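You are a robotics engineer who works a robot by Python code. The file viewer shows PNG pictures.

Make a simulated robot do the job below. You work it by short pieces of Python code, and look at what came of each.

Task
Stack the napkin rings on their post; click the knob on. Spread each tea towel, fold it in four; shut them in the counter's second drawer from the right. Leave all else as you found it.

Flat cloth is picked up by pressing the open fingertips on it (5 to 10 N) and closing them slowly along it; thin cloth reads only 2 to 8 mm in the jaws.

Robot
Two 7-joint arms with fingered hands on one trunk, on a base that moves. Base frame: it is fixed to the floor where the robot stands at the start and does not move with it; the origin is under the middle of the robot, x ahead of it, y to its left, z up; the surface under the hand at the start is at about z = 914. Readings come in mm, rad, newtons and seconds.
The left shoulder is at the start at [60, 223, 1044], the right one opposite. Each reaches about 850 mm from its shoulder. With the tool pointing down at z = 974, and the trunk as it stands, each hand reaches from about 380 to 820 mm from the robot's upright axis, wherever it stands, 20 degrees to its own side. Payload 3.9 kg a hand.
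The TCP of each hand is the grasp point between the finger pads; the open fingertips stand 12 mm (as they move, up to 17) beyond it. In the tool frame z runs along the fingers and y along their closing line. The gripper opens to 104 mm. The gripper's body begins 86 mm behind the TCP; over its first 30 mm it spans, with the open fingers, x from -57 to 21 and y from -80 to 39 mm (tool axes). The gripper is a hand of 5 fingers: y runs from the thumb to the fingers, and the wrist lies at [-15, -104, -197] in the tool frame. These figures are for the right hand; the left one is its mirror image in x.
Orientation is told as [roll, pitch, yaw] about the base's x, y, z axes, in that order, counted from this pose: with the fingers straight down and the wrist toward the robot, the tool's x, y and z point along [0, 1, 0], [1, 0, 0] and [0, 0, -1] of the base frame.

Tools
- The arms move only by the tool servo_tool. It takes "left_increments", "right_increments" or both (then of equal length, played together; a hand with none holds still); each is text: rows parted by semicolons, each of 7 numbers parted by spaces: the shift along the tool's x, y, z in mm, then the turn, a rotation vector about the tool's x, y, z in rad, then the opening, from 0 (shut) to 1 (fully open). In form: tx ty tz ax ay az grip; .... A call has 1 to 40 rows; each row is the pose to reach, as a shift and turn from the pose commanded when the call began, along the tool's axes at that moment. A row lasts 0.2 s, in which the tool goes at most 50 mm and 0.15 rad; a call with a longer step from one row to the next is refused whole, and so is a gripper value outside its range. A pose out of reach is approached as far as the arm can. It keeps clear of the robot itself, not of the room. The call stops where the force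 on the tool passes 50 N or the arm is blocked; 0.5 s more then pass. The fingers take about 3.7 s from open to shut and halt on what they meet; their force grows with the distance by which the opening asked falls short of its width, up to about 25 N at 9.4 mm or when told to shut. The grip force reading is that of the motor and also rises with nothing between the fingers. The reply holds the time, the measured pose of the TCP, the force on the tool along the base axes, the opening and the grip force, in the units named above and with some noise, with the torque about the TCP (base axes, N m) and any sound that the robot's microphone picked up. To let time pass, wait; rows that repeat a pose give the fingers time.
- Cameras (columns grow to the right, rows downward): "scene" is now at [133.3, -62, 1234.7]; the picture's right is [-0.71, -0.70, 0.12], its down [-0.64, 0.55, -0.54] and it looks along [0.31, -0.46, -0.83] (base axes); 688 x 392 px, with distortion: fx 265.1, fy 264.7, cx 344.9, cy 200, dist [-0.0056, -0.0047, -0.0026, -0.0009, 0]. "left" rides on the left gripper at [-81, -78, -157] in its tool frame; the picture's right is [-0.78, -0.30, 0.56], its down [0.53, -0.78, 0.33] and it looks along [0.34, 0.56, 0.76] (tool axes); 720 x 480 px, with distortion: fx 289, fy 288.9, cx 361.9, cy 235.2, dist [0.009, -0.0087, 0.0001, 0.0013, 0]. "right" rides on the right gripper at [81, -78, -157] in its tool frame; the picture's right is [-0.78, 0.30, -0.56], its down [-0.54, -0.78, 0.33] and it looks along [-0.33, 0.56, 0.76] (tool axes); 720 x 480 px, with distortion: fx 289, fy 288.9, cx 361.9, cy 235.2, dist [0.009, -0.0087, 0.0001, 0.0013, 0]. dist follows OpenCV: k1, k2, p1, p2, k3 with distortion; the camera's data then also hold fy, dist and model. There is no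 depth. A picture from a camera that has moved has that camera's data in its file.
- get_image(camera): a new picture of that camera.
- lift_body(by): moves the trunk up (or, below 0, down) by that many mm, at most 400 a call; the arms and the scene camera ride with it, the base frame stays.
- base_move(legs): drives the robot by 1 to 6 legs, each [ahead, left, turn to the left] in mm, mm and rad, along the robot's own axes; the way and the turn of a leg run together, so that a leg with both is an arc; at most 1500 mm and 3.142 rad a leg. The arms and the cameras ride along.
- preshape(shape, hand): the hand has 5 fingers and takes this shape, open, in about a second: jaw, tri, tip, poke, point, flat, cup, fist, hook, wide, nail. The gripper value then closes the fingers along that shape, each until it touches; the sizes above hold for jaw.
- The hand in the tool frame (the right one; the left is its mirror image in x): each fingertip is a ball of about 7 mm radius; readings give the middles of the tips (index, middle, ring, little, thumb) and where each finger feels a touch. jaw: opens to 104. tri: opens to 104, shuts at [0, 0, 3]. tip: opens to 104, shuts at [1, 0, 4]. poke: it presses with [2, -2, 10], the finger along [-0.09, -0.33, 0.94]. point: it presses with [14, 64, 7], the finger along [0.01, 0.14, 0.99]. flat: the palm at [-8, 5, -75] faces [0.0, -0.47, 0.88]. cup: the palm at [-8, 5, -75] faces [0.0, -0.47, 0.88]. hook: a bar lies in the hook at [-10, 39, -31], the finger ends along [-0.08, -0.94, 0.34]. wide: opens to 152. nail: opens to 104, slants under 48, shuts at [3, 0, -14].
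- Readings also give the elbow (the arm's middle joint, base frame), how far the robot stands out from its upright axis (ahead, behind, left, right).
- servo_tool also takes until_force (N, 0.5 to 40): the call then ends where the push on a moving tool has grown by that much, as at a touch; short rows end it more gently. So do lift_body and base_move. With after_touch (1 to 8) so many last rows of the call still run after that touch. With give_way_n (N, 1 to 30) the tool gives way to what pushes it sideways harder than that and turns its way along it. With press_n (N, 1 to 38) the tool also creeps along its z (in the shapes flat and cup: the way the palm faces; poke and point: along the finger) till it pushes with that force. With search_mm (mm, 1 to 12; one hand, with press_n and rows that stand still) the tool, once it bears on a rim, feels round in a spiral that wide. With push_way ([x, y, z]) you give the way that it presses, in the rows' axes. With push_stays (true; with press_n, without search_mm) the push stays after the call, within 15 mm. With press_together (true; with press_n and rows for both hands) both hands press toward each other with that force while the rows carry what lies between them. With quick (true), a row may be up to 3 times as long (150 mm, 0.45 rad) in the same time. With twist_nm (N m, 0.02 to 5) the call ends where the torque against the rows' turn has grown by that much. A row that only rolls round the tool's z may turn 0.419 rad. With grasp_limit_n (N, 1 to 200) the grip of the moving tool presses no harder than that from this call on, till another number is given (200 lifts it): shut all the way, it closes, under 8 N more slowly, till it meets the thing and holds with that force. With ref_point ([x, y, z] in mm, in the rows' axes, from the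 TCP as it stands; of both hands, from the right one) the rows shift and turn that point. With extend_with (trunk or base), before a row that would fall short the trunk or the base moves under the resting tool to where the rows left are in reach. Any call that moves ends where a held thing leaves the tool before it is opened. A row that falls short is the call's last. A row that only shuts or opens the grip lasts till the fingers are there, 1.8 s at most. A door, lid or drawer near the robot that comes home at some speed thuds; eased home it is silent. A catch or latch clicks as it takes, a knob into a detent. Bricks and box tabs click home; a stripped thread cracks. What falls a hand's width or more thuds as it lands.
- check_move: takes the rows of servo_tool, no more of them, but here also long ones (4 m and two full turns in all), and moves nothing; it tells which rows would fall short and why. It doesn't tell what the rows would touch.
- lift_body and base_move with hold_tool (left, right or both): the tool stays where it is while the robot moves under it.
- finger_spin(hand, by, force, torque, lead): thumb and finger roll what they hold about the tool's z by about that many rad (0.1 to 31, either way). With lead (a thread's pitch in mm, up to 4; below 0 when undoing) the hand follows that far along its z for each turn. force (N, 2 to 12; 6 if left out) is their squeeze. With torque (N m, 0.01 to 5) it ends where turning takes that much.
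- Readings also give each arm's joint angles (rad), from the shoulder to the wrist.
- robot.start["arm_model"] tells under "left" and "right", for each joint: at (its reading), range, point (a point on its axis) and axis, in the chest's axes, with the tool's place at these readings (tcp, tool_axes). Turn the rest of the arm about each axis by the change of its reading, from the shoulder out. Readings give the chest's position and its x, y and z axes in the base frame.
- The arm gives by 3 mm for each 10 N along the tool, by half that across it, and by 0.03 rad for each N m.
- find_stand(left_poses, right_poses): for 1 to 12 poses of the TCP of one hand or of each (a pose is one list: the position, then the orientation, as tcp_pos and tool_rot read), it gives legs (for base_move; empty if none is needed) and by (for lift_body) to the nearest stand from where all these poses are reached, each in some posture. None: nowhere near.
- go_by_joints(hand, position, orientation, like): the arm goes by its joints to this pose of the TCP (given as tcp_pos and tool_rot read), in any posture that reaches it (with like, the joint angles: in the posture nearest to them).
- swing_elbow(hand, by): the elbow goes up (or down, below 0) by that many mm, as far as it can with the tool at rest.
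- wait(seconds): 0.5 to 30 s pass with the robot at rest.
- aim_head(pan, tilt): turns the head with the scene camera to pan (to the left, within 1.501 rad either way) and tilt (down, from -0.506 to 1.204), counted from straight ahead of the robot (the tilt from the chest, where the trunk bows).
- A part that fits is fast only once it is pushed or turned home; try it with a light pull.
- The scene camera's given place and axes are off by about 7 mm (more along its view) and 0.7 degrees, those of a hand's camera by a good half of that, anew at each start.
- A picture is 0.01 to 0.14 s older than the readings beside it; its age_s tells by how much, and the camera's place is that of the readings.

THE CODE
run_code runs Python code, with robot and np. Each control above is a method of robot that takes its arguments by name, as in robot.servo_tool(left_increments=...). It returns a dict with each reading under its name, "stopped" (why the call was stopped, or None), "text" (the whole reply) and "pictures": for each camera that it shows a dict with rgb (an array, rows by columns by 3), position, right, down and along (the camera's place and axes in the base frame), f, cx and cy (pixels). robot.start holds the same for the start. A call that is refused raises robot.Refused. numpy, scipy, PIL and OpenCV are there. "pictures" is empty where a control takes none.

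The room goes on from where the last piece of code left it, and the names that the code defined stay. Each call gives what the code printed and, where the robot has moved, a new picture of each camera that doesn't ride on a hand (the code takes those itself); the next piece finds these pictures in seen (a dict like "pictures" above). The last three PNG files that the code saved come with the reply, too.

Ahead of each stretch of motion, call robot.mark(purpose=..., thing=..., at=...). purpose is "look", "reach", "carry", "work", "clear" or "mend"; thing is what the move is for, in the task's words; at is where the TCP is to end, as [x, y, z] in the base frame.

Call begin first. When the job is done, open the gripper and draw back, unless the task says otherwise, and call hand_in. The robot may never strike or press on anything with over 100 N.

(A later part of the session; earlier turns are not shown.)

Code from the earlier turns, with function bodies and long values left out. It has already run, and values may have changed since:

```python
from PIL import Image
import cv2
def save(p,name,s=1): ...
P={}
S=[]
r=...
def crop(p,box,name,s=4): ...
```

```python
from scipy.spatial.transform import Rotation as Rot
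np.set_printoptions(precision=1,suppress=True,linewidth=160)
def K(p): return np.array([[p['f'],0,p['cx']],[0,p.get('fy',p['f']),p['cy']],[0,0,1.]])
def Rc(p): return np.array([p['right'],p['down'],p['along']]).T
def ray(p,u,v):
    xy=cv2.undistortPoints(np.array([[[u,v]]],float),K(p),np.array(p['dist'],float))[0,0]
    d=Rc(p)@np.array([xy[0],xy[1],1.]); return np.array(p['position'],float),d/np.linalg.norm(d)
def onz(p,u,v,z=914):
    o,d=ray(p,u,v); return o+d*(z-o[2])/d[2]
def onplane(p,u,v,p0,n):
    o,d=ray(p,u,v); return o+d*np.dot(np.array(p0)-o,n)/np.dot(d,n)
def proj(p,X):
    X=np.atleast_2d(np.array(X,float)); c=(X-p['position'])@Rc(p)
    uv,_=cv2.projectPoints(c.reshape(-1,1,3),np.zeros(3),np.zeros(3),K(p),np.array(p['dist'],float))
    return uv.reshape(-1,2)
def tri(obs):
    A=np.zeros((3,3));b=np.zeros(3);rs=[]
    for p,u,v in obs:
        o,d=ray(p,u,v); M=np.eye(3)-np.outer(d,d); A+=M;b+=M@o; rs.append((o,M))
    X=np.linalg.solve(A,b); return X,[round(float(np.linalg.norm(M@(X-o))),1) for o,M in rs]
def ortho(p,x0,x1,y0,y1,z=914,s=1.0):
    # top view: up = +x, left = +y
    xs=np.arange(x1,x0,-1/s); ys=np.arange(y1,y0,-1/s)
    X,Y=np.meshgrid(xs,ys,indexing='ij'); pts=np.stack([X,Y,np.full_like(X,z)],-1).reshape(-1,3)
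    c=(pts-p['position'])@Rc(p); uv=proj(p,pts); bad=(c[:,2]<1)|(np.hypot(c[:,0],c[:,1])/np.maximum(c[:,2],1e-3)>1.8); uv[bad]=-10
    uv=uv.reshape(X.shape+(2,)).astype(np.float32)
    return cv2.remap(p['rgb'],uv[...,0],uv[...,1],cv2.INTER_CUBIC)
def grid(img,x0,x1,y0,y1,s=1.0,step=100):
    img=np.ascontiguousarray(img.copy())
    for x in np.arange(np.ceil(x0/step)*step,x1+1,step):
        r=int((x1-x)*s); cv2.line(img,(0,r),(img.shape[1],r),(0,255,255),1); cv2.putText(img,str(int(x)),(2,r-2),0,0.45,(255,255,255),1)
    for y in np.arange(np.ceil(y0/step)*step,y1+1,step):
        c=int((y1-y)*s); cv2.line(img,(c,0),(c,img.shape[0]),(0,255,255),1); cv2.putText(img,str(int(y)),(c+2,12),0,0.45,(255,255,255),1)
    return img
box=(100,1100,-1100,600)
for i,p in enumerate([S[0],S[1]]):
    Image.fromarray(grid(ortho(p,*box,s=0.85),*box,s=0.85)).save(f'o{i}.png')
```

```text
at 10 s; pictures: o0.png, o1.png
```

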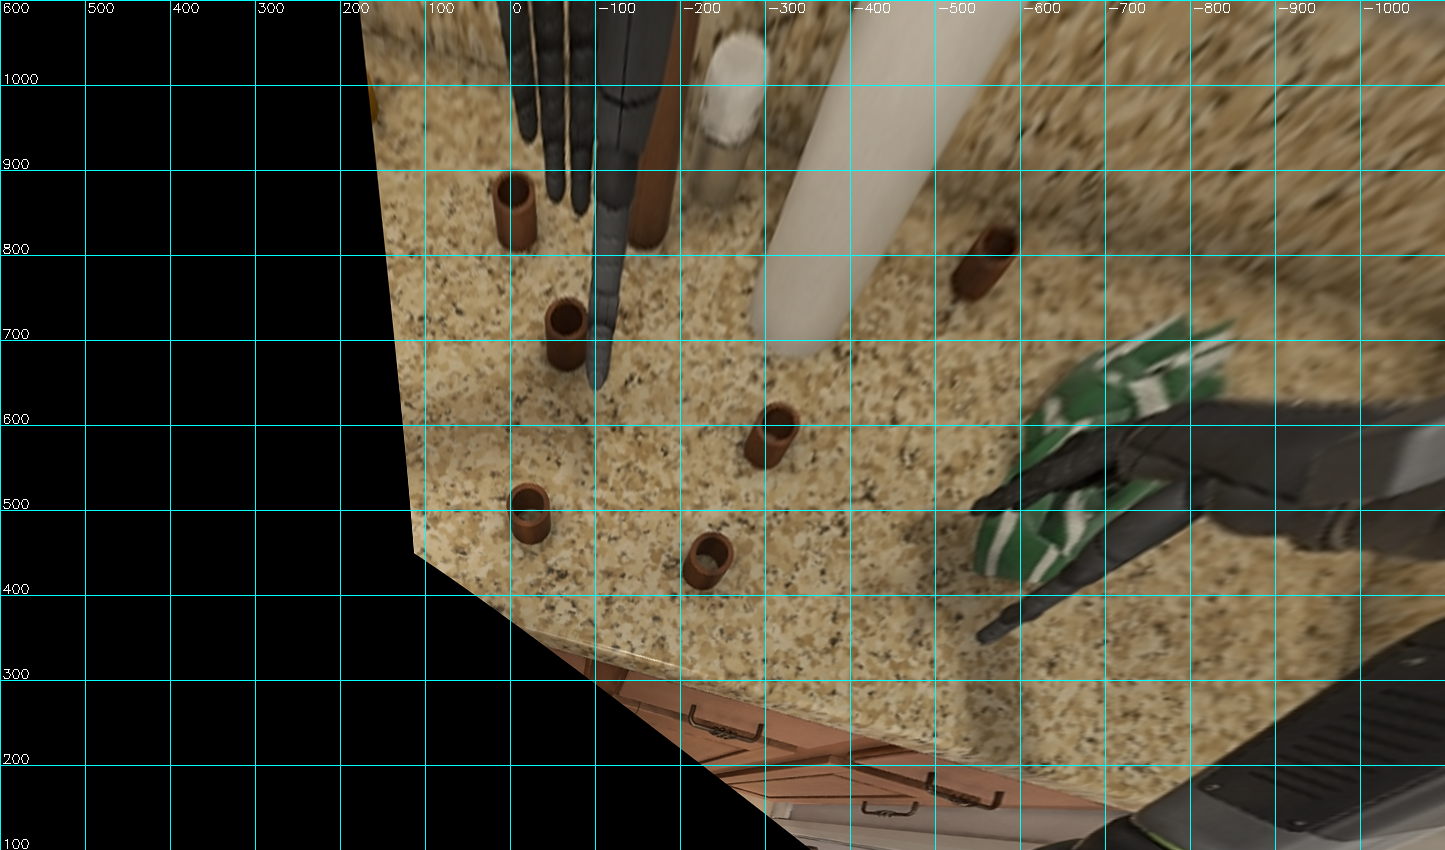

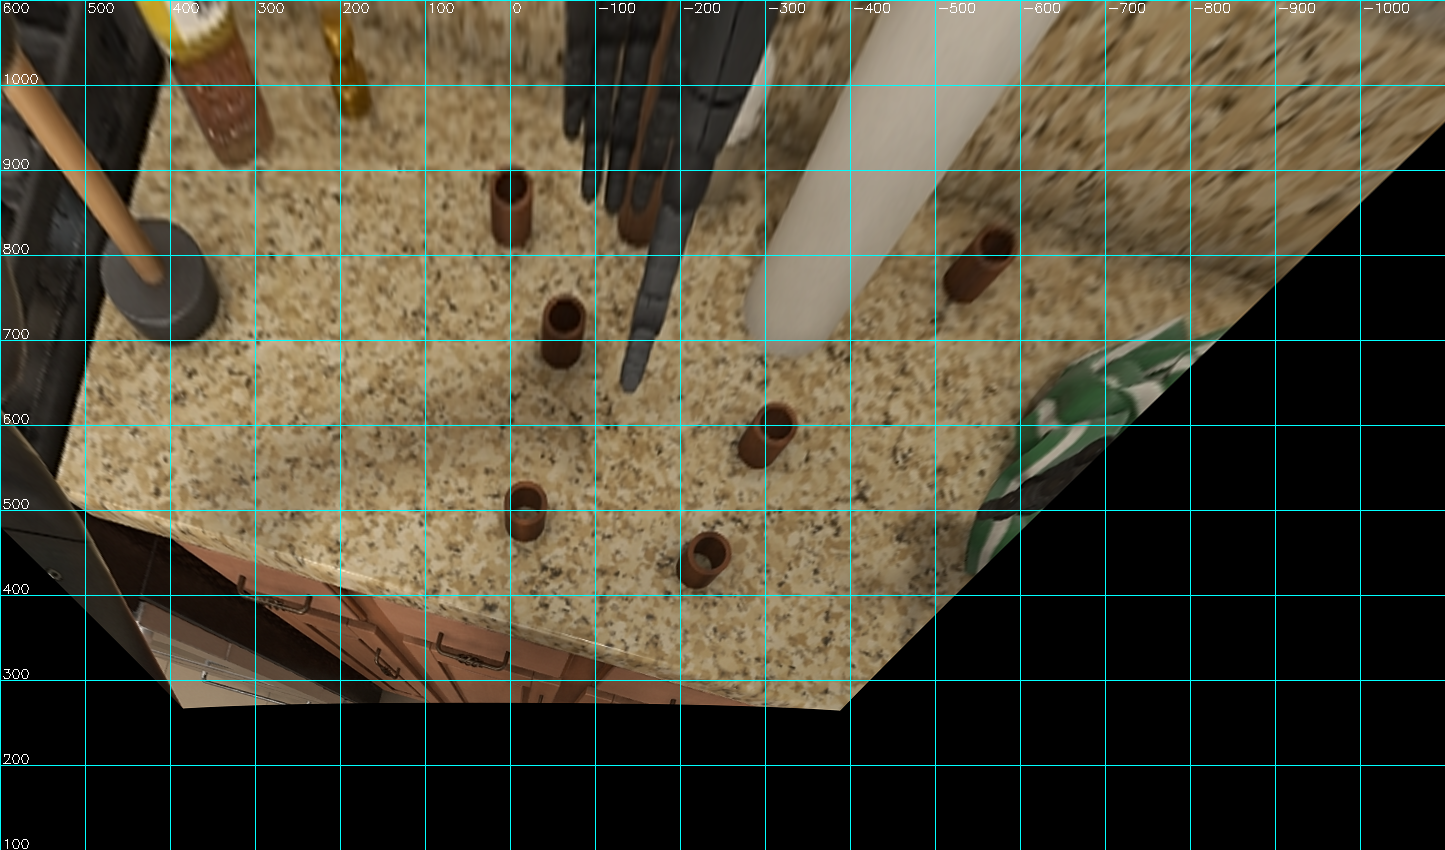

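```python
P0=robot.start['pictures']['scene']
# counter edge highlight line (top edge) from pictures
e=[onz(S[1],125/2,455/2),onz(S[1],420/2,545/2),onz(S[1],860/2,662/2),onz(P0,20/2,600/2),onz(P0,600/2,382/2),onz(P0,1060/2,210/2),onz(S[0],480/2,712/2)]
e=np.array(e);print(e)
k=np.polyfit(e[:,1],e[:,0],1);print(k,np.degrees(np.arctan(k[0])))
TH=-np.arctan(k[0])
CN=np.array([np.cos(TH),np.sin(TH),0]);CT=np.array([-np.sin(TH),np.cos(TH),0]);CR=np.array([CN,CT,[0,0,1]]).T
def C2B(p): return CR@np.array(p,float)
def B2C(p): return np.array(p,float)@CR
print(B2C(e))
def orthoC(p,u0,u1,v0,v1,z=914,s=1.0):
    q=dict(p); q['position']=B2C(p['position']); 
    for kk in('right','down','along'): q[kk]=B2C(p[kk])
    return ortho(q,u0,u1,v0,v1,z,s)
def cam(p):
    q=dict(p)
    for kk in('position','right','down','along'): q[kk]=B2C(p[kk])
    return q
SC=[cam(p) for p in S]; P0c=cam(P0); L0=cam(P['left']); R0c=cam(P['right'])
print('island floor corner',onz(SC[3],598/2,662/2,0),onz(SC[3],545/2,783/2,0),'top',onz(SC[3],553/2,430/2,914),onz(SC[3],100/2,775/2,914))
print('base front',[onz(P0c,u/2,v/2,250) for u,v in[(480,780),(510,725),(560,675),(610,650),(680,650)]])
print('backsplash foot',onz(SC[0],600/2,296/2),onz(SC[0],885/2,276/2),onz(SC[2],1300/2,325/2),onz(SC[5],690/2,455/2))
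print('door floor', onz(P0c,870/2,470/2,0))
print('rail',tri([(SC[4],700/2,283/2)]*1+[(SC[4],700/2,283/2)]) if 0 else '')
print('blue corners',tri([(SC[4],686/2,467/2),(SC[0],541/2,74/2)]),tri([(SC[4],880/2,468/2),(SC[0],764/2,85/2),(SC[5],204/2,184/2)]))
print('red corner',tri([(SC[4],620/2,466/2),(SC[0],459/2,68/2)]))
for nm,(u,v) in dict(rl=(362,241),rr=(934,313),redTL=(405,240),redTR=(654,272),blTL=(703,279),blTR=(901,303),redBR=(620,466),redBack=(638,432),blBL=(686,467),blBR=(880,468)).items():
    print(nm,[onplane(SC[4],u/2,v/2,[d,0,0],[1,0,0]) for d in(900,940)])
box=(250,1050,-1000,700)
Image.fromarray(grid(ortho(SC[0],*box,s=0.85),*box,s=0.85)).save('o0.png')
Image.fromarray(grid(ortho(SC[1],*box,s=0.85),*box,s=0.85)).save('o1.png')
Image.fromarray(grid(ortho(SC[5],*box,s=0.85),*box,s=0.85)).save('o2.png')
```

```text
[[ 530.7  526.   914. ]
 [ 431.9  208.3  914. ]
 [ 340.  -113.3  914. ]
 [ 391.   113.3  914. ]
 [ 304.3 -199.8  914. ]
 [ 155.5 -725.2  914. ]
 [ 343.  -101.7  914. ]]
[  0.3 369.1] 16.57447978792642
[[ 358.6  655.5  914. ]
 [ 354.5  322.9  914. ]
 [ 358.2  -11.6  914. ]
 [ 342.4  220.2  914. ]
 [ 348.6 -104.7  914. ]
 [ 355.9 -650.7  914. ]
 [ 357.8    0.4  914. ]]
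island floor corner [-792.1 1715.5    0. ] [-781.5 1225.6    0. ] top [-740.3 1705.9  914. ] [-700.3  443.7  914. ]
base front [array([188.4, 168.3, 250. ]), array([235.1, 107.3, 250. ]), array([264.8,  14.6, 250. ]), array([261.4, -72.2, 250. ]), array([ 205.9, -176.9,  250. ])]
backsplash foot [ 967.5 -240.5  914. ] [ 985.  -861.6  914. ] [951.  171.2 914. ] [ 400.3 -874.8  914. ]
door floor [ 371.7 -883.7    0. ]
rail 
blue corners (array([ 965.5, -159. , 1219.9]), [0.7, 0.7]) (array([ 957.2, -477.6, 1234.9]), [1.6, 0.2, 1.5])
red corner (array([ 959.8,  -60.8, 1217.4]), [1.0, 1.0])
rl [array([ 900. ,  280.1, 1483.3]), array([ 940. ,  295.5, 1491.9])]
rr [array([ 900. , -511.2, 1484.2]), array([ 940. , -539.8, 1492.9])]
redTL [array([ 900. ,  232. , 1491.2]), array([ 940. ,  244.7, 1500.3])]
redTR [array([ 900. ,  -79.6, 1491.6]), array([ 940. ,  -84.2, 1500.7])]
blTL [array([ 900. , -148.1, 1490.7]), array([ 940. , -156.5, 1499.8])]
blTR [array([ 900. , -454. , 1492.8]), array([ 940. , -479.5, 1502. ])]
redBR [array([ 900. ,  -54.9, 1225.6]), array([ 940. ,  -58.2, 1219.9])]
redBack [array([ 900. ,  -75.5, 1273.2]), array([ 940. ,  -79.9, 1270.2])]
blBL [array([ 900. , -145.9, 1229.1]), array([ 940. , -154.3, 1223.6])]
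blBR [array([ 900. , -442.8, 1243.1]), array([ 940. , -467.7, 1238.4])]
at 10 s; pictures: o0.png, o1.png, o2.png
```

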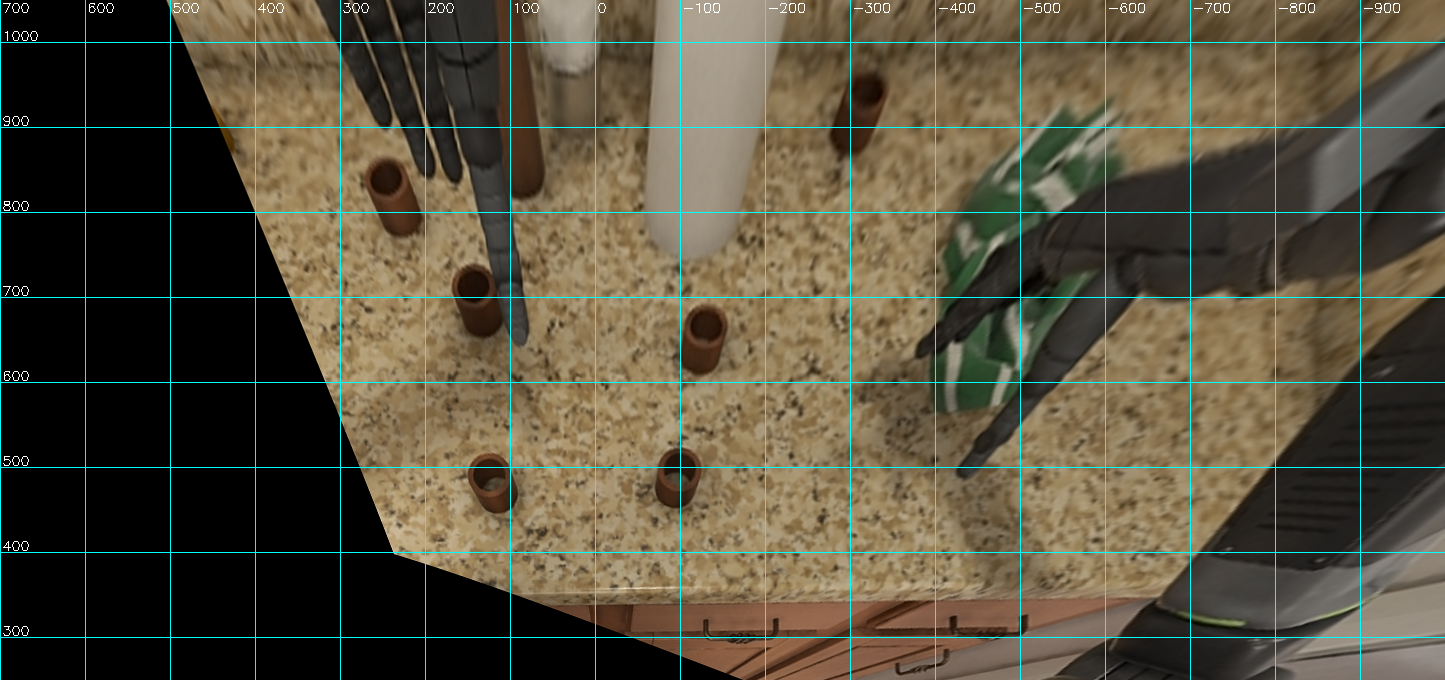

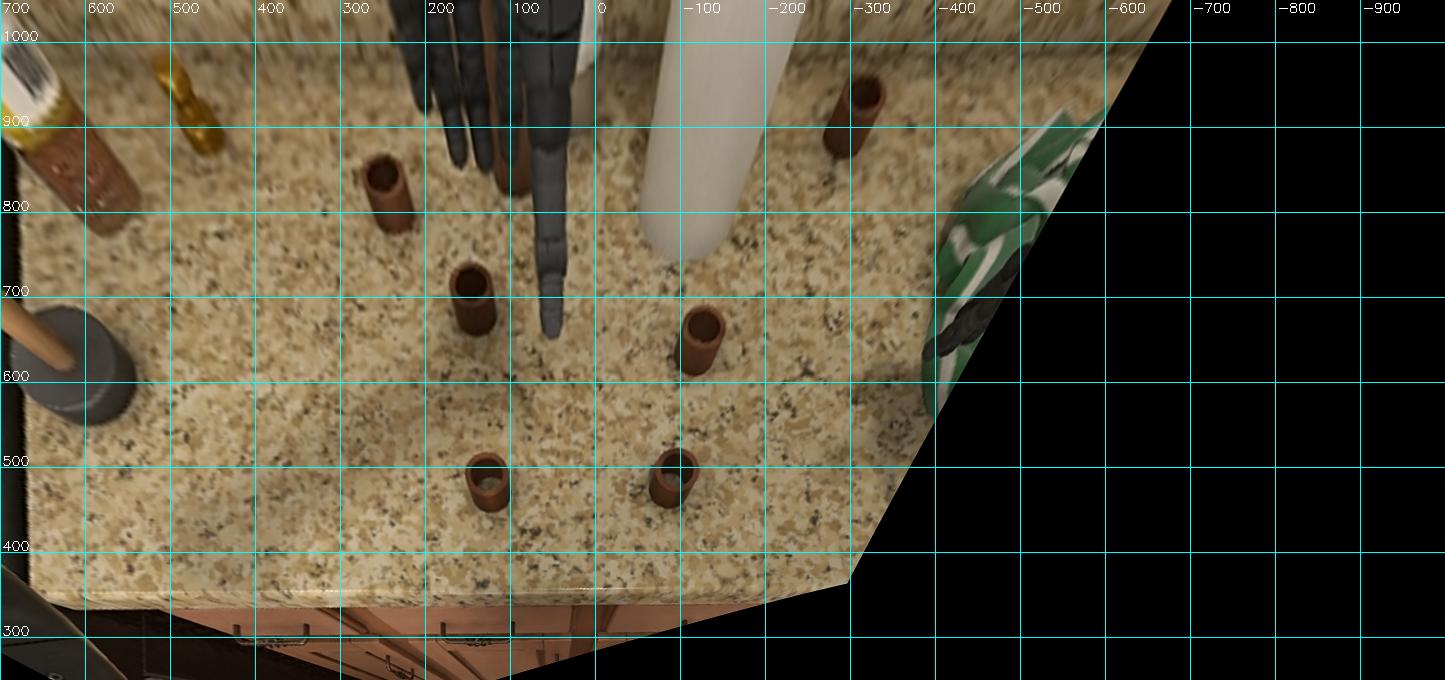

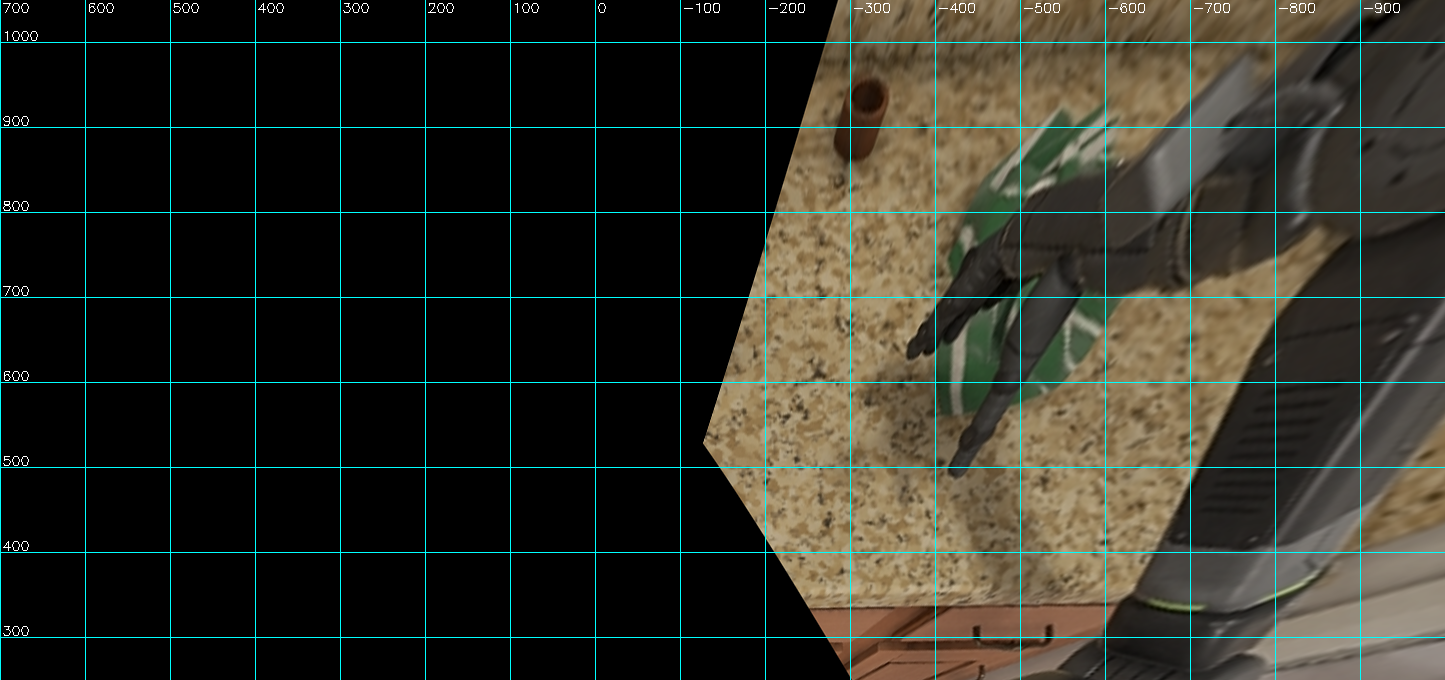

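```python
from scipy.optimize import minimize, least_squares
from scipy.ndimage import map_coordinates, gaussian_filter
def redness(p,sig=0.7):
    a=p['rgb'].astype(float)+4
    return gaussian_filter(np.log(a[...,0]/a[...,1]),sig), gaussian_filter(np.log(a.sum(-1)),sig)
def circ(c,r,n=48,ax=None):
    t=np.linspace(0,2*np.pi,n,endpoint=False)
    d=np.stack([np.cos(t),np.sin(t),0*t],1)
    if ax is not None: d=d@ax.T
    return np.array(c)+r*d
def samp(im,uv): return map_coordinates(im,[uv[:,1],uv[:,0]],order=1,mode='nearest')
def ringscore(p,maps,u,v,ro,ri,h,z0=914):
    red,lum=maps
    top=proj(p,circ([u,v,z0+h],ro)); bot=proj(p,circ([u,v,z0],ro)); inn=proj(p,circ([u,v,z0+h],ri))
    allp=np.vstack([top,bot]).astype(np.float32)
    hull=cv2.convexHull(allp)[:,0].astype(float)
    hull=np.vstack([hull,hull[:1]]); L=np.r_[0,np.cumsum(np.linalg.norm(np.diff(hull,axis=0),axis=1))]
    s=np.linspace(0,L[-1],100,endpoint=False); H=np.stack([np.interp(s,L,hull[:,0]),np.interp(s,L,hull[:,1])],1)
    T=np.roll(H,-1,0)-np.roll(H,1,0);N=np.stack([T[:,1],-T[:,0]],1);N/=np.linalg.norm(N,axis=1)[:,None]
    if np.mean(np.sum(N*(H-H.mean(0)),1))<0:N=-N
    s1=np.mean(np.clip(samp(red,H-N)-samp(red,H+N),-.3,.3))+0.3*np.mean(np.clip(samp(lum,H+N)-samp(lum,H-N),-.5,.5))
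    T=np.roll(inn,-1,0)-np.roll(inn,1,0);N=np.stack([T[:,1],-T[:,0]],1);N/=np.linalg.norm(N,axis=1)[:,None]
    if np.mean(np.sum(N*(inn-inn.mean(0)),1))<0:N=-N
    s2=np.mean(np.clip(samp(lum,inn+.8*N)-samp(lum,inn-.8*N),-.6,.6))
    return s1+0.5*s2
def fitring(p,u,v,dims=None,rng=14,z0=914):
    maps=redness(p)
    d=dims or (24.5,18.5,24)
    best=max(((ringscore(p,maps,u+a,v+b,*d,z0),u+a,v+b) for a in np.arange(-rng,rng+1,2.) for b in np.arange(-rng,rng+1,2.)))
    if dims is None:
        x0=np.array([best[1],best[2],*d]); f=lambda x:-ringscore(p,maps,*x,z0)
    else:
        x0=np.array(best[1:]); f=lambda x:-ringscore(p,maps,*x,*d,z0)
    r=minimize(f,x0,method='Nelder-Mead',options=dict(initial_simplex=np.vstack([x0,x0+np.eye(len(x0))*1.2]),xatol=.05,fatol=1e-4))
    return r.x,round(-r.fun,2)
RINGS={1:(473,120),2:(477,-93),3:(633,-121),4:(680,136),5:(800,231),6:(890,-297)}
for nm,p in dict(L=L0,R=R0c,S0=SC[0],S1=SC[1],P0=P0c).items():
    for k_,(u,v) in RINGS.items():
        uv=proj(p,[u,v,926])[0]
        if 8<uv[0]<p['rgb'].shape[1]-8 and 8<uv[1]<p['rgb'].shape[0]-8:
            print(nm,k_,uv,*fitring(p,u,v))
AM=robot.start['arm_model']
R0=np.array([[0,1,0],[1,0,0],[0,0,-1.]]).T
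def rpy2R(r): return Rot.from_euler('xyz',r).as_matrix()@R0
def R2rpy(R): return Rot.from_matrix(R@R0.T).as_euler('xyz')
def fk(h,q):
    m=AM[h]; R=np.eye(3); t=np.zeros(3); pts=[];axs=[]
    for i in range(7):
        a=np.array(m['axis'][i]);a/=np.linalg.norm(a);pp=np.array(m['point'][i])
        pts.append(R@pp+t);axs.append(R@a)
        Ri=Rot.from_rotvec(a*(q[i]-m['at'][i])).as_matrix()
        t=R@(pp-Ri@pp)+t; R=R@Ri
    return R@np.array(m['tcp'])+t,R@np.array(m['tool_axes']).T,np.array(pts),np.array(axs)
st=robot.start
for h in('left','right'):
    p_,R_,pts,_=fk(h,st[h+'_joint angles']); Cx=np.array(st['chest axes']).T
    print(Cx@p_+st['chest position'],R2rpy(Cx@R_), (pts@Cx.T+st['chest position']))
crop(SC[1],(140,100,320,200),'c1.png',7)
crop(L0,(210,140,290,210),'c2.png',10)
```

```text
L 1 [398.1 348.2] [459.8 121.4  23.9  17.8  23.6] 0.24
L 2 [652.4 312.7] [463.9 -87.9  23.6  17.6  26.2] 0.29
L 3 [608.1 137.8] [ 619.5 -118.1   23.9   17.8   23.9] 0.43
L 4 [370.9 194.7] [665.5 137.2  23.2  17.2  24.3] 0.62
L 5 [320.4 157.2] [782.6 231.7  22.9  17.1  24.3] 0.61
R 2 [92.4 73.5] [464.  -82.9  23.7  17.8  24.1] 0.46
R 3 [273.7  58.8] [ 621.1 -110.6   23.5   17.4   24.4] 0.51
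R 6 [451.6 112.5] [ 878.9 -285.    23.    17.4   24.2] 0.57
S0 1 [137.9 299.7] [470.2 115.1  23.5  17.7  24. ] 0.54
S0 2 [291.4 263.5] [476.2 -93.8  23.4  17.3  24.4] 0.54
S0 3 [286.8 208.3] [ 632.6 -122.8   22.7   17.1   24.6] 0.65
S0 4 [147.8 213.3] [676.6 132.6  23.   17.7  23.6] 0.65
S0 5 [103.8 186.8] [794.  227.9  23.1  17.6  23.7] 0.67
S0 6 [324.3 153.4] [ 889.  -298.9   21.9   17.1   25.1] 0.64
S1 1 [354.9 240.7] [471.1 122.6  23.4  17.4  24. ] 0.53
S1 2 [489.4 267.5] [475.7 -86.4  23.5  17.5  24.2] 0.54
S1 3 [495.  207.8] [ 631.7 -115.6   23.2   17.4   24.4] 0.64
S1 4 [371.2 174.9] [678.3 140.   23.1  17.   23.3] 0.69
S1 5 [346.1 146.1] [798.4 235.3  23.   16.8  22.7] 0.69
S1 6 [555.4 157.3] [ 886.1 -291.1   22.9   16.8   24.2] 0.64
P0 1 [102.7 171.1] [464.2 113.4  23.2  17.4  23.9] 0.56
P0 2 [260.3 128.4] [470.6 -93.4  23.   16.8  24.7] 0.58
P0 3 [246.4  70.4] [ 625.6 -122.1   23.    17.4   24.2] 0.65
P0 4 [80.4 82.3] [668.8 130.8  23.1  17.7  23.8] 0.65
P0 5 [12.8 53.5] [784.5 225.1  22.9  17.9  24.1] 0.57
[ 496.8  -77.1 1074. ] [-0.  0.  0.] [[  60.1  153.5 1044.4]
 [  60.1  223.1 1044.4]
 [ 147.2  230.9 1089.2]
 [ 350.4  229.2 1197.4]
 [ 375.9  138.5 1227. ]
 [ 392.4  -61.7 1271.2]
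 [ 425.5  -61.8 1227.3]]
[ 363.  -445.7  994. ] [-0.  0.  0.] [[  60.2 -153.5 1044.4]
 [  60.2 -223.  1044.4]
 [  53.5 -318.7 1022.9]
 [  52.7 -545.9  985.8]
 [ 123.  -531.3 1053.7]
 [ 258.6 -460.5 1191.2]
 [ 291.7 -460.6 1147.3]]
at 10 s; pictures: c1.png, c2.png
```

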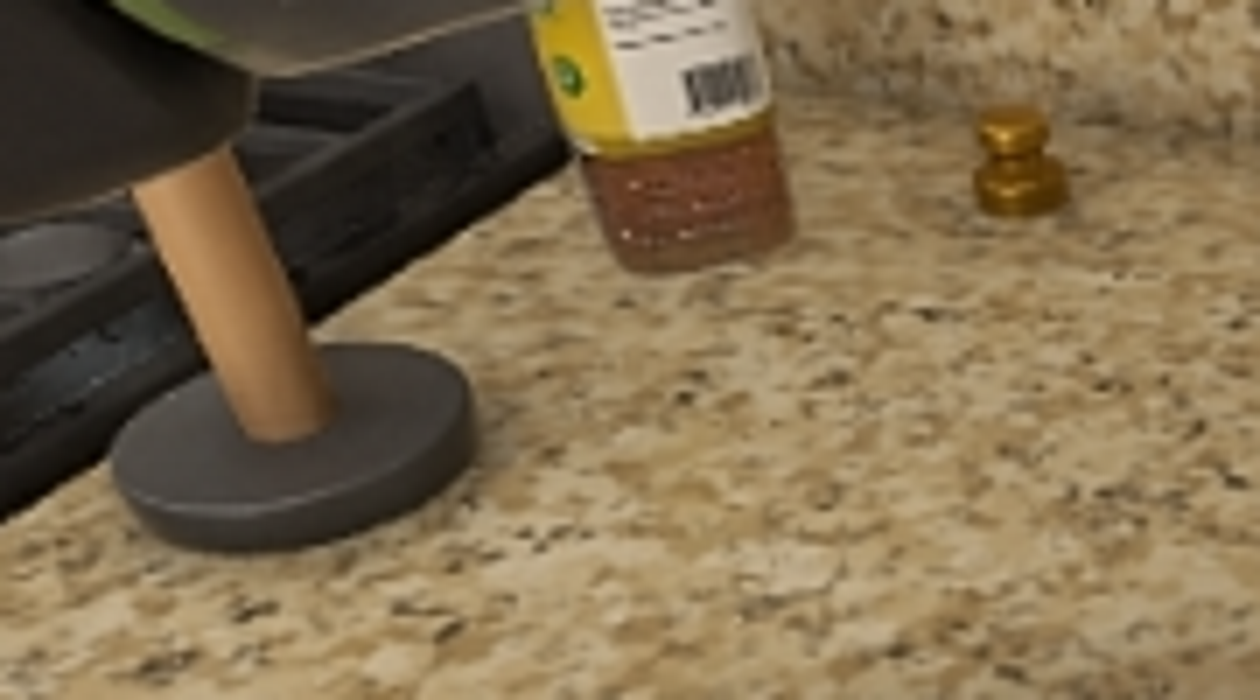

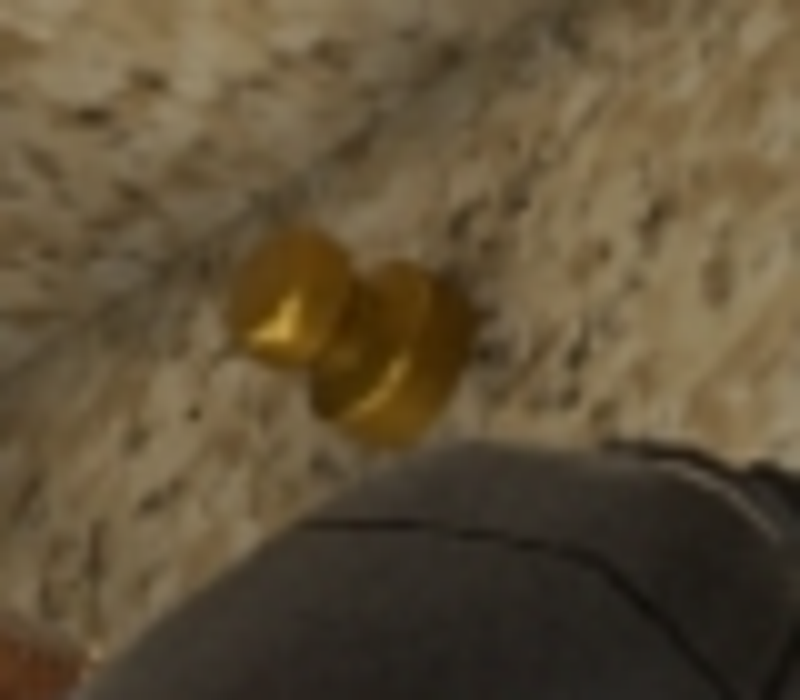

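```python
from scipy.spatial.transform import Slerp
from scipy.interpolate import PchipInterpolator
ST={'r':robot.start}
PICS=[]   # (camera name, raw picture, readings)
def upd(r):
    if 'left_tcp_pos' in r: ST['r']=r
    return r
upd(robot.get_image(camera='scene'))
def pose(h,r=None):
    r=r or ST['r']; return B2C(r[h+'_tcp_pos']),CR.T@rpy2R(r[h+'_tool_rot'])
def Rz(a): return Rot.from_euler('z',a,degrees=True).as_matrix()
def Rg(h,yaw=0,tilt=0,pitch=0):
    # yaw about vertical (counter frame); tilt: wrist leans to the little-finger side; pitch>0: fingers point to the tool's +y (wrist lower)
    sg=1 if h=='right' else -1
    return Rz(yaw)@R0@Rot.from_euler('y',sg*tilt,degrees=True).as_matrix()@Rot.from_euler('x',-pitch,degrees=True).as_matrix()
def basepose(r=None):
    r=r or ST['r']; x,y,a=r['robot x, y, heading']; return B2C([x,y,0])[:2],np.degrees(a-TH)
GR={'left':1.0,'right':1.0}
def status(r=None,hs=('left','right')):
    r=r or ST['r']
    print('t',r['time'],'stopped:',r['stopped'],'base',*basepose(r),'chest',B2C(r['chest position']))
    for h in hs:
        p,R=pose(h,r)
        print(' ',h,p,'rpy',np.degrees(R2rpy(R)),'F',B2C(r[h+'_wrist_force']),'w',r[h+'_gripper_width'],'gf',r[h+'_gripper_force'],'elbow',B2C(r[h+'_elbow']),'q',' '.join('%.2f'%x for x in r[h+'_joint angles']))
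    known=('time','left_','right_','trunk travel','robot x','stands out','chest ','head pan')
    for l in r['text'].split('\n'):
        if not l.startswith(known) or 'touch' in l or 'feel' in l: print('   >',l)
def dense(h,wps,start=None,rad=40,n=60):
    # wps: list of (pos,R or None,grip or None); rounded polyline
    p0,Rr=start or pose(h); g=GR[h]
    Ps=[np.array(p0,float)];Rs=[Rr];Gs=[g]
    for w in wps:
        Ps.append(np.array(w[0],float)); Rs.append(w[1] if len(w)>1 and w[1] is not None else Rs[-1]); Gs.append(w[2] if len(w)>2 and w[2] is not None else Gs[-1])
    Ps=np.array(Ps);m=len(Ps)-1
    seg=np.array([max(np.linalg.norm(Ps[i+1]-Ps[i]),330*Rot.from_matrix(Rs[i].T@Rs[i+1]).magnitude(),1e-2) for i in range(m)])
    L=np.r_[0,np.cumsum(seg)]
    rots=Rot.from_matrix(np.array(Rs)); q=rots.as_quat()
    for i in range(1,len(q)):
        if q[i]@q[i-1]<0:q[i]=-q[i]
    s=np.linspace(0,L[-1],max(200,int(L[-1])))
    sl=Slerp(L,rots); Q=sl(np.clip(s,0,L[-1])).as_quat()
    for i in range(1,len(Q)):
        if Q[i]@Q[i-1]<0:Q[i]=-Q[i]
    Y=np.c_[np.stack([np.interp(s,L,Ps[:,j]) for j in range(3)],1),Q]
    Y0=Y.copy()
    for i in range(1,m):
        r_=min(rad,seg[i-1]*.5,seg[i]*.5)
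        if r_<1: continue
        f=lambda x:np.array([np.interp(x,s,Y0[:,j]) for j in range(7)])
        a,b,c=f(L[i]-r_),f(L[i]),f(L[i]+r_)
        idx=(s>L[i]-r_)&(s<L[i]+r_); t=((s[idx]-L[i]+r_)/(2*r_))[:,None]
        Y[idx]=(1-t)**2*a+2*t*(1-t)*b+t*t*c
    return s,Y,np.interp(s,L,Gs)
def nrows(Ltot,v,ease=True):
    return max(1,int(np.ceil(Ltot/v+(1.5 if ease and Ltot>v else 0))))
def prof(n,ease=True):
    w=np.ones(n)
    if ease and n>=3:
        w[0]=.55; w[-1]=.35
        if n>=5: w[-2]=.75
    return np.cumsum(w)/w.sum()
def plan(h,wps,v=44,start=None,rad=40,n=None,ease=True):
    s,Y,G=dense(h,wps,start,rad); n=n or nrows(s[-1],v,ease); x=prof(n,ease)*s[-1]
    Z=np.stack([np.interp(x,s,Y[:,j]) for j in range(7)],1); g=np.interp(x,s,G)
    return [(Z[i,:3],Rot.from_quat(Z[i,3:]).as_matrix(),g[i]) for i in range(n)]
def rows(h,pl,start=None):
    p0,Rr=start or pose(h); out=[]
    for p,R,g in pl:
        t=Rr.T@(p-p0); a=Rot.from_matrix(Rr.T@R).as_rotvec()
        out.append('%.2f %.2f %.2f %.4f %.4f %.4f %.3f'%(*t,*a,np.clip(g,0,1)))
    return '; '.join(out)
def plan2(left=None,right=None,v=44,rad=40,ease=True):
    W={h:w for h,w in(('left',left),('right',right)) if w}
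    n=max(len(plan(h,w,v,rad=rad,ease=ease)) for h,w in W.items())
    return {h:plan(h,w,v,rad=rad,n=n,ease=ease) for h,w in W.items()}
def run(PL,quiet=False,starts={},**kw):
    r=upd(robot.servo_tool(**{h+'_increments':rows(h,pl,starts.get(h)) for h,pl in PL.items()},**kw))
    for h,pl in PL.items(): GR[h]=pl[-1][2]
    if not quiet or r['stopped']: status(r,tuple(PL))
    return r
def go(left=None,right=None,v=44,rad=40,ease=True,quiet=False,hold=0,**kw):
    PL=plan2(left,right,v,rad,ease)
    for h in PL: PL[h]+= [PL[h][-1]]*hold
    return run(PL,quiet,**kw)
def chk(left=None,right=None,v=44,rad=40):
    PL=plan2(left,right,v,rad)
    r=robot.check_move(**{h+'_increments':rows(h,pl) for h,pl in PL.items()}); print(len(list(PL.values())[0]),'rows:',r['text']); return r
def mark(purpose,thing,at): robot.mark(purpose=purpose,thing=thing,at=[round(float(x),1) for x in C2B(at)])
def shot(c):
    r=robot.get_image(camera=c); p=r['pictures'][c]; PICS.append((c,p,ST['r'])); return fix(c,p)
CAL={c:np.zeros(6) for c in('scene','left','right')}
def fix(c,p,cal=None):
    cal=CAL[c] if cal is None else cal
    q=cam(p); R=Rc(q); U,_,Vt=np.linalg.svd(R); R=U@Vt
    q['position']=q['position']+R@cal[:3]; R=R@Rot.from_rotvec(cal[3:]).as_matrix()
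    q['right'],q['down'],q['along']=R.T; return q
for p in S: PICS.append(('scene',p,None))
PICS+= [('scene',P0,None),('left',P['left'],robot.start),('right',P['right'],robot.start)]
status()
for yaw in(-25,-35,-45):
    R=Rg('right',yaw,30)
    print(yaw,'wrist',R@[-15,-104,-197],'cam',R@[81,-78,-157])
    chk(right=[((800,-300,1020),R,.65),((880,-290,990),),((880,-290,938),)])
```

```text
t 0.0 stopped: None base [0.8 1.9] 16.517184008413338 chest [  21.7    3.9 1050.8]
  left [ 499.9   65.6 1072.5] rpy [-0.   0.1 16.6] F [0. 0. 0.] w 103.6 gf 0.1 elbow [ 270.1  319.3 1197. ] q 2.22 0.08 -1.42 1.48 1.39 -1.69 1.38
  right [ 476.6 -325.3  992. ] rpy [ 0.1  0.1 16.6] F [0. 0. 0.] w 103.6 gf 0.1 elbow [ 206.6 -508.2  986. ] q -0.12 1.34 1.04 2.12 1.50 -1.71 0.35
-25 wrist [-141.4  -57.1  163.1] cam [-74.2  25.4 176.5]
13 rows: right hand would fall short: row 11, 12, 13 (row 11: joint 1, 2 at its end (1 is at the shoulder); short by 10.0 mm and 0.0 rad; the last pose is in reach with the trunk moved by -50.0 mm; with extend_with the robot looks for a place from which the rows are in reach)
right fingertips at the last pose, as now bent (base frame): [[808.0, -561.0, 941.0], [799.0, -573.0, 932.0], [788.0, -585.0, 927.0], [772.0, -601.0, 935.0], [716.0, -488.0, 939.0]]
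-35 wrist [-149.1  -31.7  163.1] cam [-68.7  37.9 176.5]
13 rows: every row is in reach
right fingertips at the last pose, as now bent (base frame): [[801.0, -569.0, 941.0], [791.0, -579.0, 932.0], [778.0, -589.0, 926.0], [759.0, -601.0, 935.0], [724.0, -481.0, 939.0]]
-45 wrist [-152.4   -5.3  163.1] cam [-61.1  49.2 176.5]
14 rows: every row is in reach
right fingertips at the last pose, as now bent (base frame): [[793.0, -576.0, 941.0], [781.0, -583.0, 932.0], [767.0, -591.0, 926.0], [746.0, -600.0, 935.0], [733.0, -475.0, 939.0]]
at 10 s; pictures: scene
```

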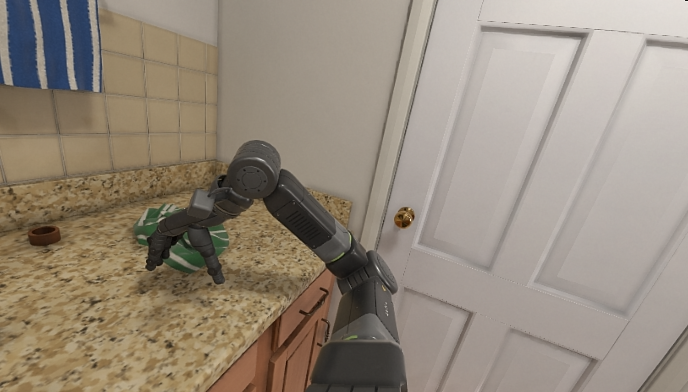

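```python
RD=(23.4,17.4,24.0)
mark('reach','napkin ring',(878,-287,938))
upd(robot.aim_head(pan=-0.45,tilt=0.5))
r=upd(robot.preshape(shape='tri',hand='right')); print(r['right_fingertips'])
R6=Rg('right',-40,30)
go(right=[((660,-305,1030),Rg('right',-15,18),.8),((868,-288,995),R6,.68)])
print(ST['r']['right_fingertips'])
p=shot('right'); save(p,'r.png',2); print(fitring(p,879,-286,RD))
ps=shot('scene')
```

```text
[[9.3, 57.9, 2.8], [-9.0, 58.1, 4.2], [-24.9, -7.1, -49.9], [-36.8, -8.9, -56.7], [-0.3, -58.5, 2.4]]
t 15.4 stopped: None base [0.8 1.9] 16.517184008413338 chest [  23.1    4.5 1050.9]
  right [ 868.9 -288.7  995.4] rpy [ 29.9  -0.2 -39.9] F [-0.1 -1.3 -0.5] w 72.4 gf 0.1 elbow [ 411.7 -317.7 1138. ] q -0.98 2.44 0.91 0.61 1.84 -0.83 1.05
   > right joints allow a turn about the tool's z of: [0.175, -0.698]
[[8.1, 41.5, 4.5], [-9.6, 42.8, 4.1], [-25.3, -6.6, -55.8], [-37.4, -7.9, -61.9], [-0.2, -43.9, 3.0]]
(array([ 874.8, -290.3]), np.float64(0.26))
at 15 s; pictures: scene, r.png
```

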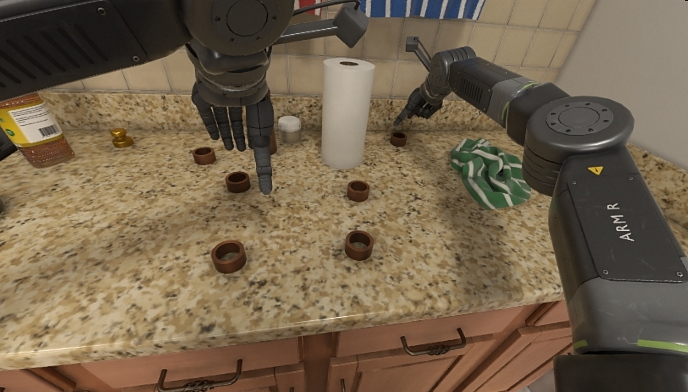

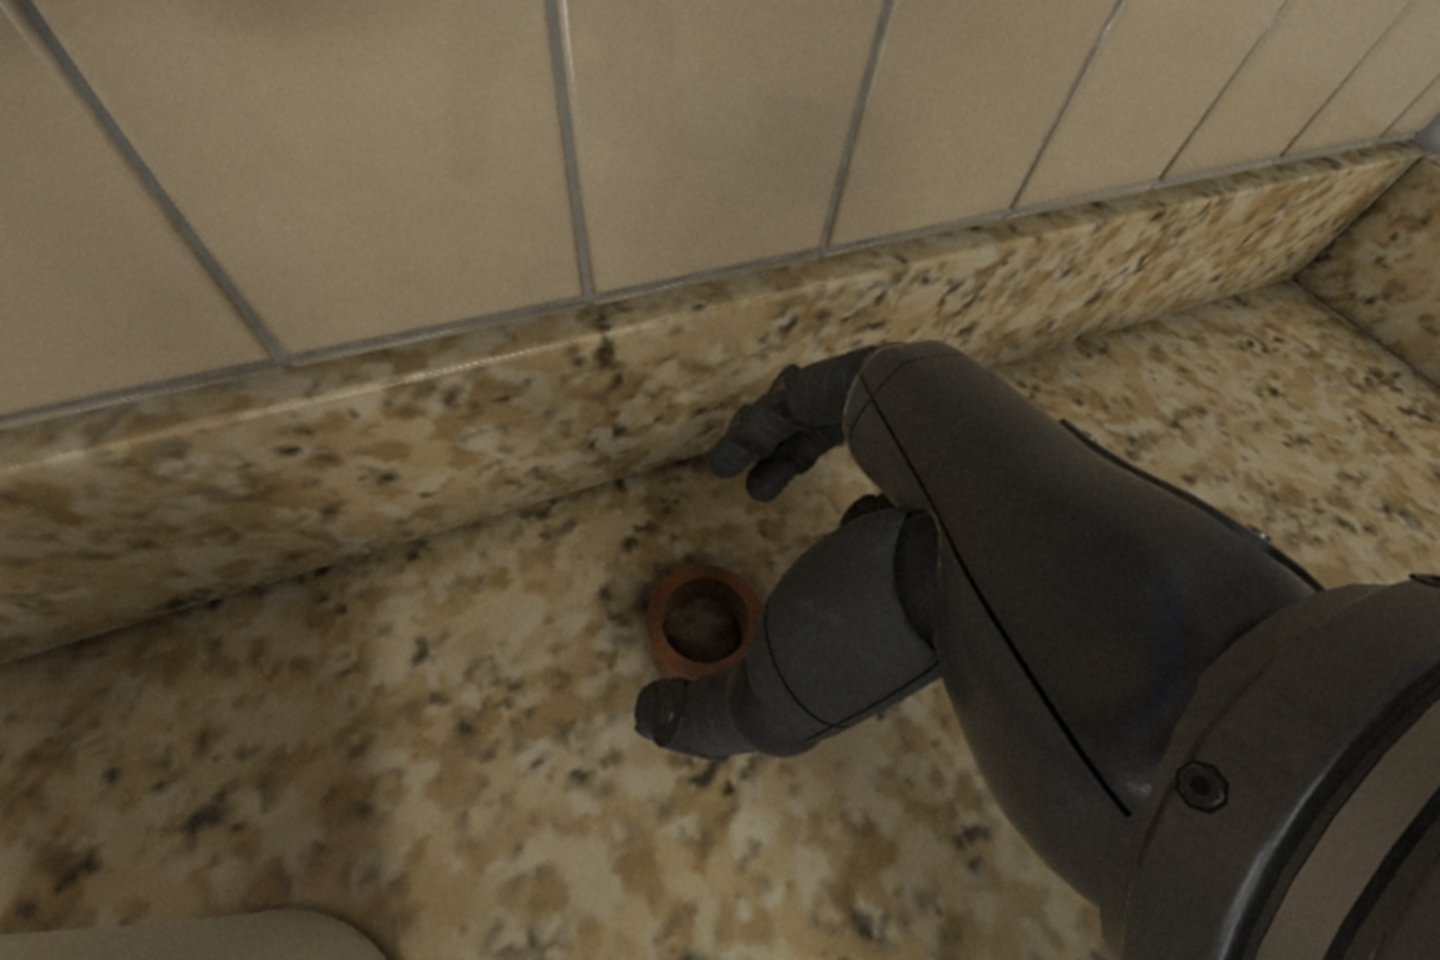

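```python
ZC=914.0
def gray(a): 
    g=np.log(a.astype(np.float32).sum(-1)+10); g=cv2.GaussianBlur(g,(0,0),1.2)-cv2.GaussianBlur(g,(0,0),10); return g
BOX=(365,955,-860,660)
OC={}
def getortho(i):
    if i not in OC:
        c,p,_=PICS[i]; q=fix(c,p); o=ortho(q,*BOX,z=ZC,s=1.0)
        valid=(o.sum(-1)>0)
        a=o.astype(float); gran=(cv2.GaussianBlur((((a[...,0]>a[...,2]*1.2)&(a[...,1]>a[...,0]*.72)&(a[...,0]>a[...,1]*.98))).astype(np.float32),(0,0),4)>.6)&valid
        OC[i]=(q,gray(o),cv2.erode(gran.astype(np.uint8),np.ones((41,41)),borderValue=0),ZC)
    return OC[i]
MATCH={}
def match(i,j,W=20,Sr=18):
    if (i,j) in MATCH: return MATCH[(i,j)]
    qi,gi,mi,zi=getortho(i);qj,gj,mj,zj=getortho(j);out=[]
    for r in range(W+Sr,gi.shape[0]-W-Sr,30):
        for c in range(W+Sr,gi.shape[1]-W-Sr,30):
            if not(mi[r,c] and mj[r,c]):continue
            X=np.array([BOX[1]-r,BOX[3]-c,zi])
            if max(np.linalg.norm(X-q['position'])**2/(q['position'][2]-zi) for q in(qi,qj))>1500: continue
            res=cv2.matchTemplate(gj[r-W-Sr:r+W+Sr+1,c-W-Sr:c+W+Sr+1],gi[r-W:r+W+1,c-W:c+W+1],cv2.TM_CCOEFF_NORMED)
            a,b=np.unravel_index(res.argmax(),res.shape)
            if res[a,b]<.78 or min(a,b)<1 or max(a,b)>2*Sr-1: continue
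            da=.5*(res[a-1,b]-res[a+1,b])/(res[a-1,b]-2*res[a,b]+res[a+1,b]);db=.5*(res[a,b-1]-res[a,b+1])/(res[a,b-1]-2*res[a,b]+res[a,b+1])
            Xj=np.array([BOX[1]-(r+a+da-Sr),BOX[3]-(c+b+db-Sr),zj])
            di=Rc(qi).T@(X-qi['position']);dj=Rc(qj).T@(Xj-qj['position'])
            out.append(np.r_[di/np.linalg.norm(di),dj/np.linalg.norm(dj)])
    MATCH[(i,j)]=np.array(out).reshape(-1,6); return MATCH[(i,j)]
def bundle(idx,groups=None,apply=True):
    global ZC
    pairs=[(i,j) for i in idx for j in idx if i<j and len(match(i,j))>=3]
    cs=['scene','left','right']; n=len(idx)
    groups=groups or {}; gs=sorted(set(groups.values()))
    def res(x):
        z=x[18]; out=[]; Q={}
        for k_,i in enumerate(idx):
            c,p,_=PICS[i]; e=x[19+6*k_:25+6*k_]; q=fix(c,p,x[6*cs.index(c):6*cs.index(c)+6]*[1,1,1,1e-3,1e-3,1e-3]+e*[1,1,1,1e-3,1e-3,1e-3]); o,R=q['position'],Rc(q)
            if i in groups:
                g=x[19+6*n+3*gs.index(groups[i]):][:3]; Rq=Rot.from_rotvec([0,0,g[2]*1e-3]).as_matrix(); o=Rq@o+[g[0],g[1],0]; R=Rq@R
            Q[i]=(o,R)
        for i,j in pairs:
            M=MATCH[(i,j)]; M=M[::max(1,len(M)//40)]; X=[]
            for k_,d in((i,M[:,:3]),(j,M[:,3:])):
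                o,R=Q[k_]; D=d@R.T; X.append(o+D*((z-o[2])/D[:,2])[:,None])
            out.append(((X[0]-X[1])[:,:2]).ravel()/1.0)
        pri=np.r_[x[:6]/[5,5,8,10,10,10],x[6:12]/[3,3,4,6,6,6],x[12:18]/[3,3,4,6,6,6],(z-914)/1.5,(x[19:19+6*n].reshape(n,6)/[.6,.6,.6,1.5,1.5,1.5]).ravel(),x[19+6*n:]/10]
        d=np.concatenate(out); d=np.sign(d)*np.sqrt(2*(np.sqrt(1+d*d)-1))
        return np.r_[d,pri]
    x0=np.r_[np.concatenate([CAL[c]*[1,1,1,1e3,1e3,1e3] for c in cs]),ZC,np.zeros(6*n+3*len(gs))]
    r=least_squares(res,x0); x=r.x
    sd=np.sqrt(np.diag(np.linalg.inv(r.jac.T@r.jac)))
    print('pairs',len(pairs),'rms',np.sqrt(np.mean(res(x0)**2)),np.sqrt(np.mean(r.fun**2)),'z',x[18],sd[18])
    for k_,c in enumerate(cs):
        print(c,x[6*k_:6*k_+6],'+-',sd[6*k_:6*k_+6])
        if apply: CAL[c]=x[6*k_:6*k_+6]*[1,1,1,1e-3,1e-3,1e-3]
    if gs: print('groups',gs,x[19+6*n:].reshape(-1,3))
    if apply: ZC=x[18]
    return x
print([c for c,_,_ in PICS])
bundle([0,1,2,5,6,7,8,9,10])
for i in(8,9,10,0,1):
    q=fix(*PICS[i][:2]); print(PICS[i][0],fitring(q,878,-288,RD,z0=ZC))
```

```text
['scene', 'scene', 'scene', 'scene', 'scene', 'scene', 'scene', 'left', 'right', 'right', 'scene']
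pairs 26 rms 3.3985110982674014 0.15117399901141984 z 914.0543663089819 1.131681029234489
scene [ 0.3  2.2 -7.6 -9.1 -1.2  0.3] +- [0.4 0.9 0.6 0.8 1.2 1. ]
left [ 2.2 -2.8  0.5 -5.4 -4.  -0.8] +- [0.9 1.  1.  1.9 2.  1.8]
right [ 2.9  2.9  4.3 -3.  -3.   5.7] +- [0.9 0.8 1.1 1.6 1.9 1.8]
right (array([ 871.3, -291.2]), np.float64(0.55))
right (array([ 871.8, -291.2]), np.float64(0.29))
scene (array([ 871. , -290.9]), np.float64(0.66))
scene (array([ 871.9, -291.3]), np.float64(0.63))
scene (array([ 870.8, -291.1]), np.float64(0.63))
at 15 s; pictures: none, as the robot has not moved
```

```python
def Q(i): return fix(*PICS[i][:2])
for k_,(u,v) in list(RINGS.items()):
    xs=[fitring(Q(i),u-10,v,RD,z0=ZC)[0] for i in (0,1,10)]
    RINGS[k_]=np.median(xs,0); print(k_,RINGS[k_],np.std(xs,0))
def ringgrasp(c,yaw): return np.array([c[0],c[1],ZC+19.5])-Rz(yaw)@[0,1.0,0]
g=ringgrasp(RINGS[6],-40)
go(right=[(g+[0,0,30],R6,.63),(g,R6,.60)],v=25)
r=go(right=[(g,R6,.0)],grasp_limit_n=12)
print(r['text'])
p=shot('right'); crop(p,(260,180,460,400),'r.png',4)
```

```text
1 [461.  119.7] [0.1 0.1]
2 [466.4 -89.4] [0.1 0. ]
3 [ 621.1 -118. ] [0.2 0.1]
4 [665.3 136.3] [0.3 0.3]
5 [781.7 231.1] [0.2 0.2]
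6 [ 871.1 -291.2] [0.5 0.2]
t 17.2 stopped: None base [0.8 1.9] 16.517184008413338 chest [  23.2    4.5 1050.9]
  right [ 868.5 -290.   934.9] rpy [ 30.2   0.3 -39.9] F [-0.2 -1.1 -0.7] w 63.6 gf 0.0 elbow [ 411.6 -331.3 1117. ] q -1.05 2.39 0.88 0.70 1.81 -0.71 1.14
   > right joints allow a turn about the tool's z of: [0.349, -0.524]
t 17.9 stopped: None base [0.8 1.9] 16.517184008413338 chest [  23.3    4.5 1050.9]
  right [ 870.7 -292.3  934. ] rpy [ 30.   -0.3 -39.9] F [ 0.2 -1.2 -0.7] w 49.6 gf 0.1 elbow [ 412.3 -330.1 1116. ] q -1.06 2.40 0.88 0.69 1.81 -0.70 1.13
   > right joints allow a turn about the tool's z of: [0.349, -0.524]
time: 17.9
left_tcp_pos: [497.7, -79.5, 1072.3]
left_tool_rot: [0.002, 0.002, 0.0]
left_wrist_force: [-0.4, -0.2, -0.2]
left_wrist_torque: [0.0, -0.07, 0.01]
left_gripper_width: 103.6
left_gripper_force: 0.1
left_shape: jaw
left_fingertips: [[-6.1, 57.7, 2.6], [10.9, 59.3, 3.4], [28.6, 60.1, 0.2], [42.9, 57.0, -19.3], [-0.5, -59.8, 2.1]]
left_joint angles: [2.225, 0.079, -1.414, 1.484, 1.389, -1.696, 1.381]
left_elbow: [350.0, 229.0, 1198.0]
right_tcp_pos: [751.1, -528.5, 934.0]
right_tool_rot: [0.524, -0.005, -0.986]
right_wrist_force: [-0.2, -1.2, -0.7]
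right_wrist_torque: [0.11, -0.09, 0.12]
right_gripper_width: 49.6
right_gripper_force: 0.1
right_shape: tri
right_fingertips: [[8.1, 31.3, 4.1], [-9.3, 29.3, 4.5], [-25.4, -7.5, -54.8], [-37.4, -7.9, -61.9], [0.1, -32.7, 3.2]]
right_joint angles: [-1.058, 2.396, 0.881, 0.689, 1.808, -0.705, 1.134]
right_elbow: [301.0, -434.0, 1116.0]
right joints allow a turn about the tool's z of: [0.349, -0.524]
trunk travel left (down, up): [-169.0, 222.0]
robot x, y, heading: [1.3, 1.6, -0.001]
stands out: [790.0, 420.0, 290.0, 600.0]
chest position: [23.6, -2.3, 1050.9]
chest axes: [[0.9841, 0.0004, -0.1775], [0.0, 1.0, 0.0022], [0.1775, -0.0021, 0.9841]]
head pan, tilt: [-0.452, 0.501]
at 18 s; pictures: scene, r.png
```

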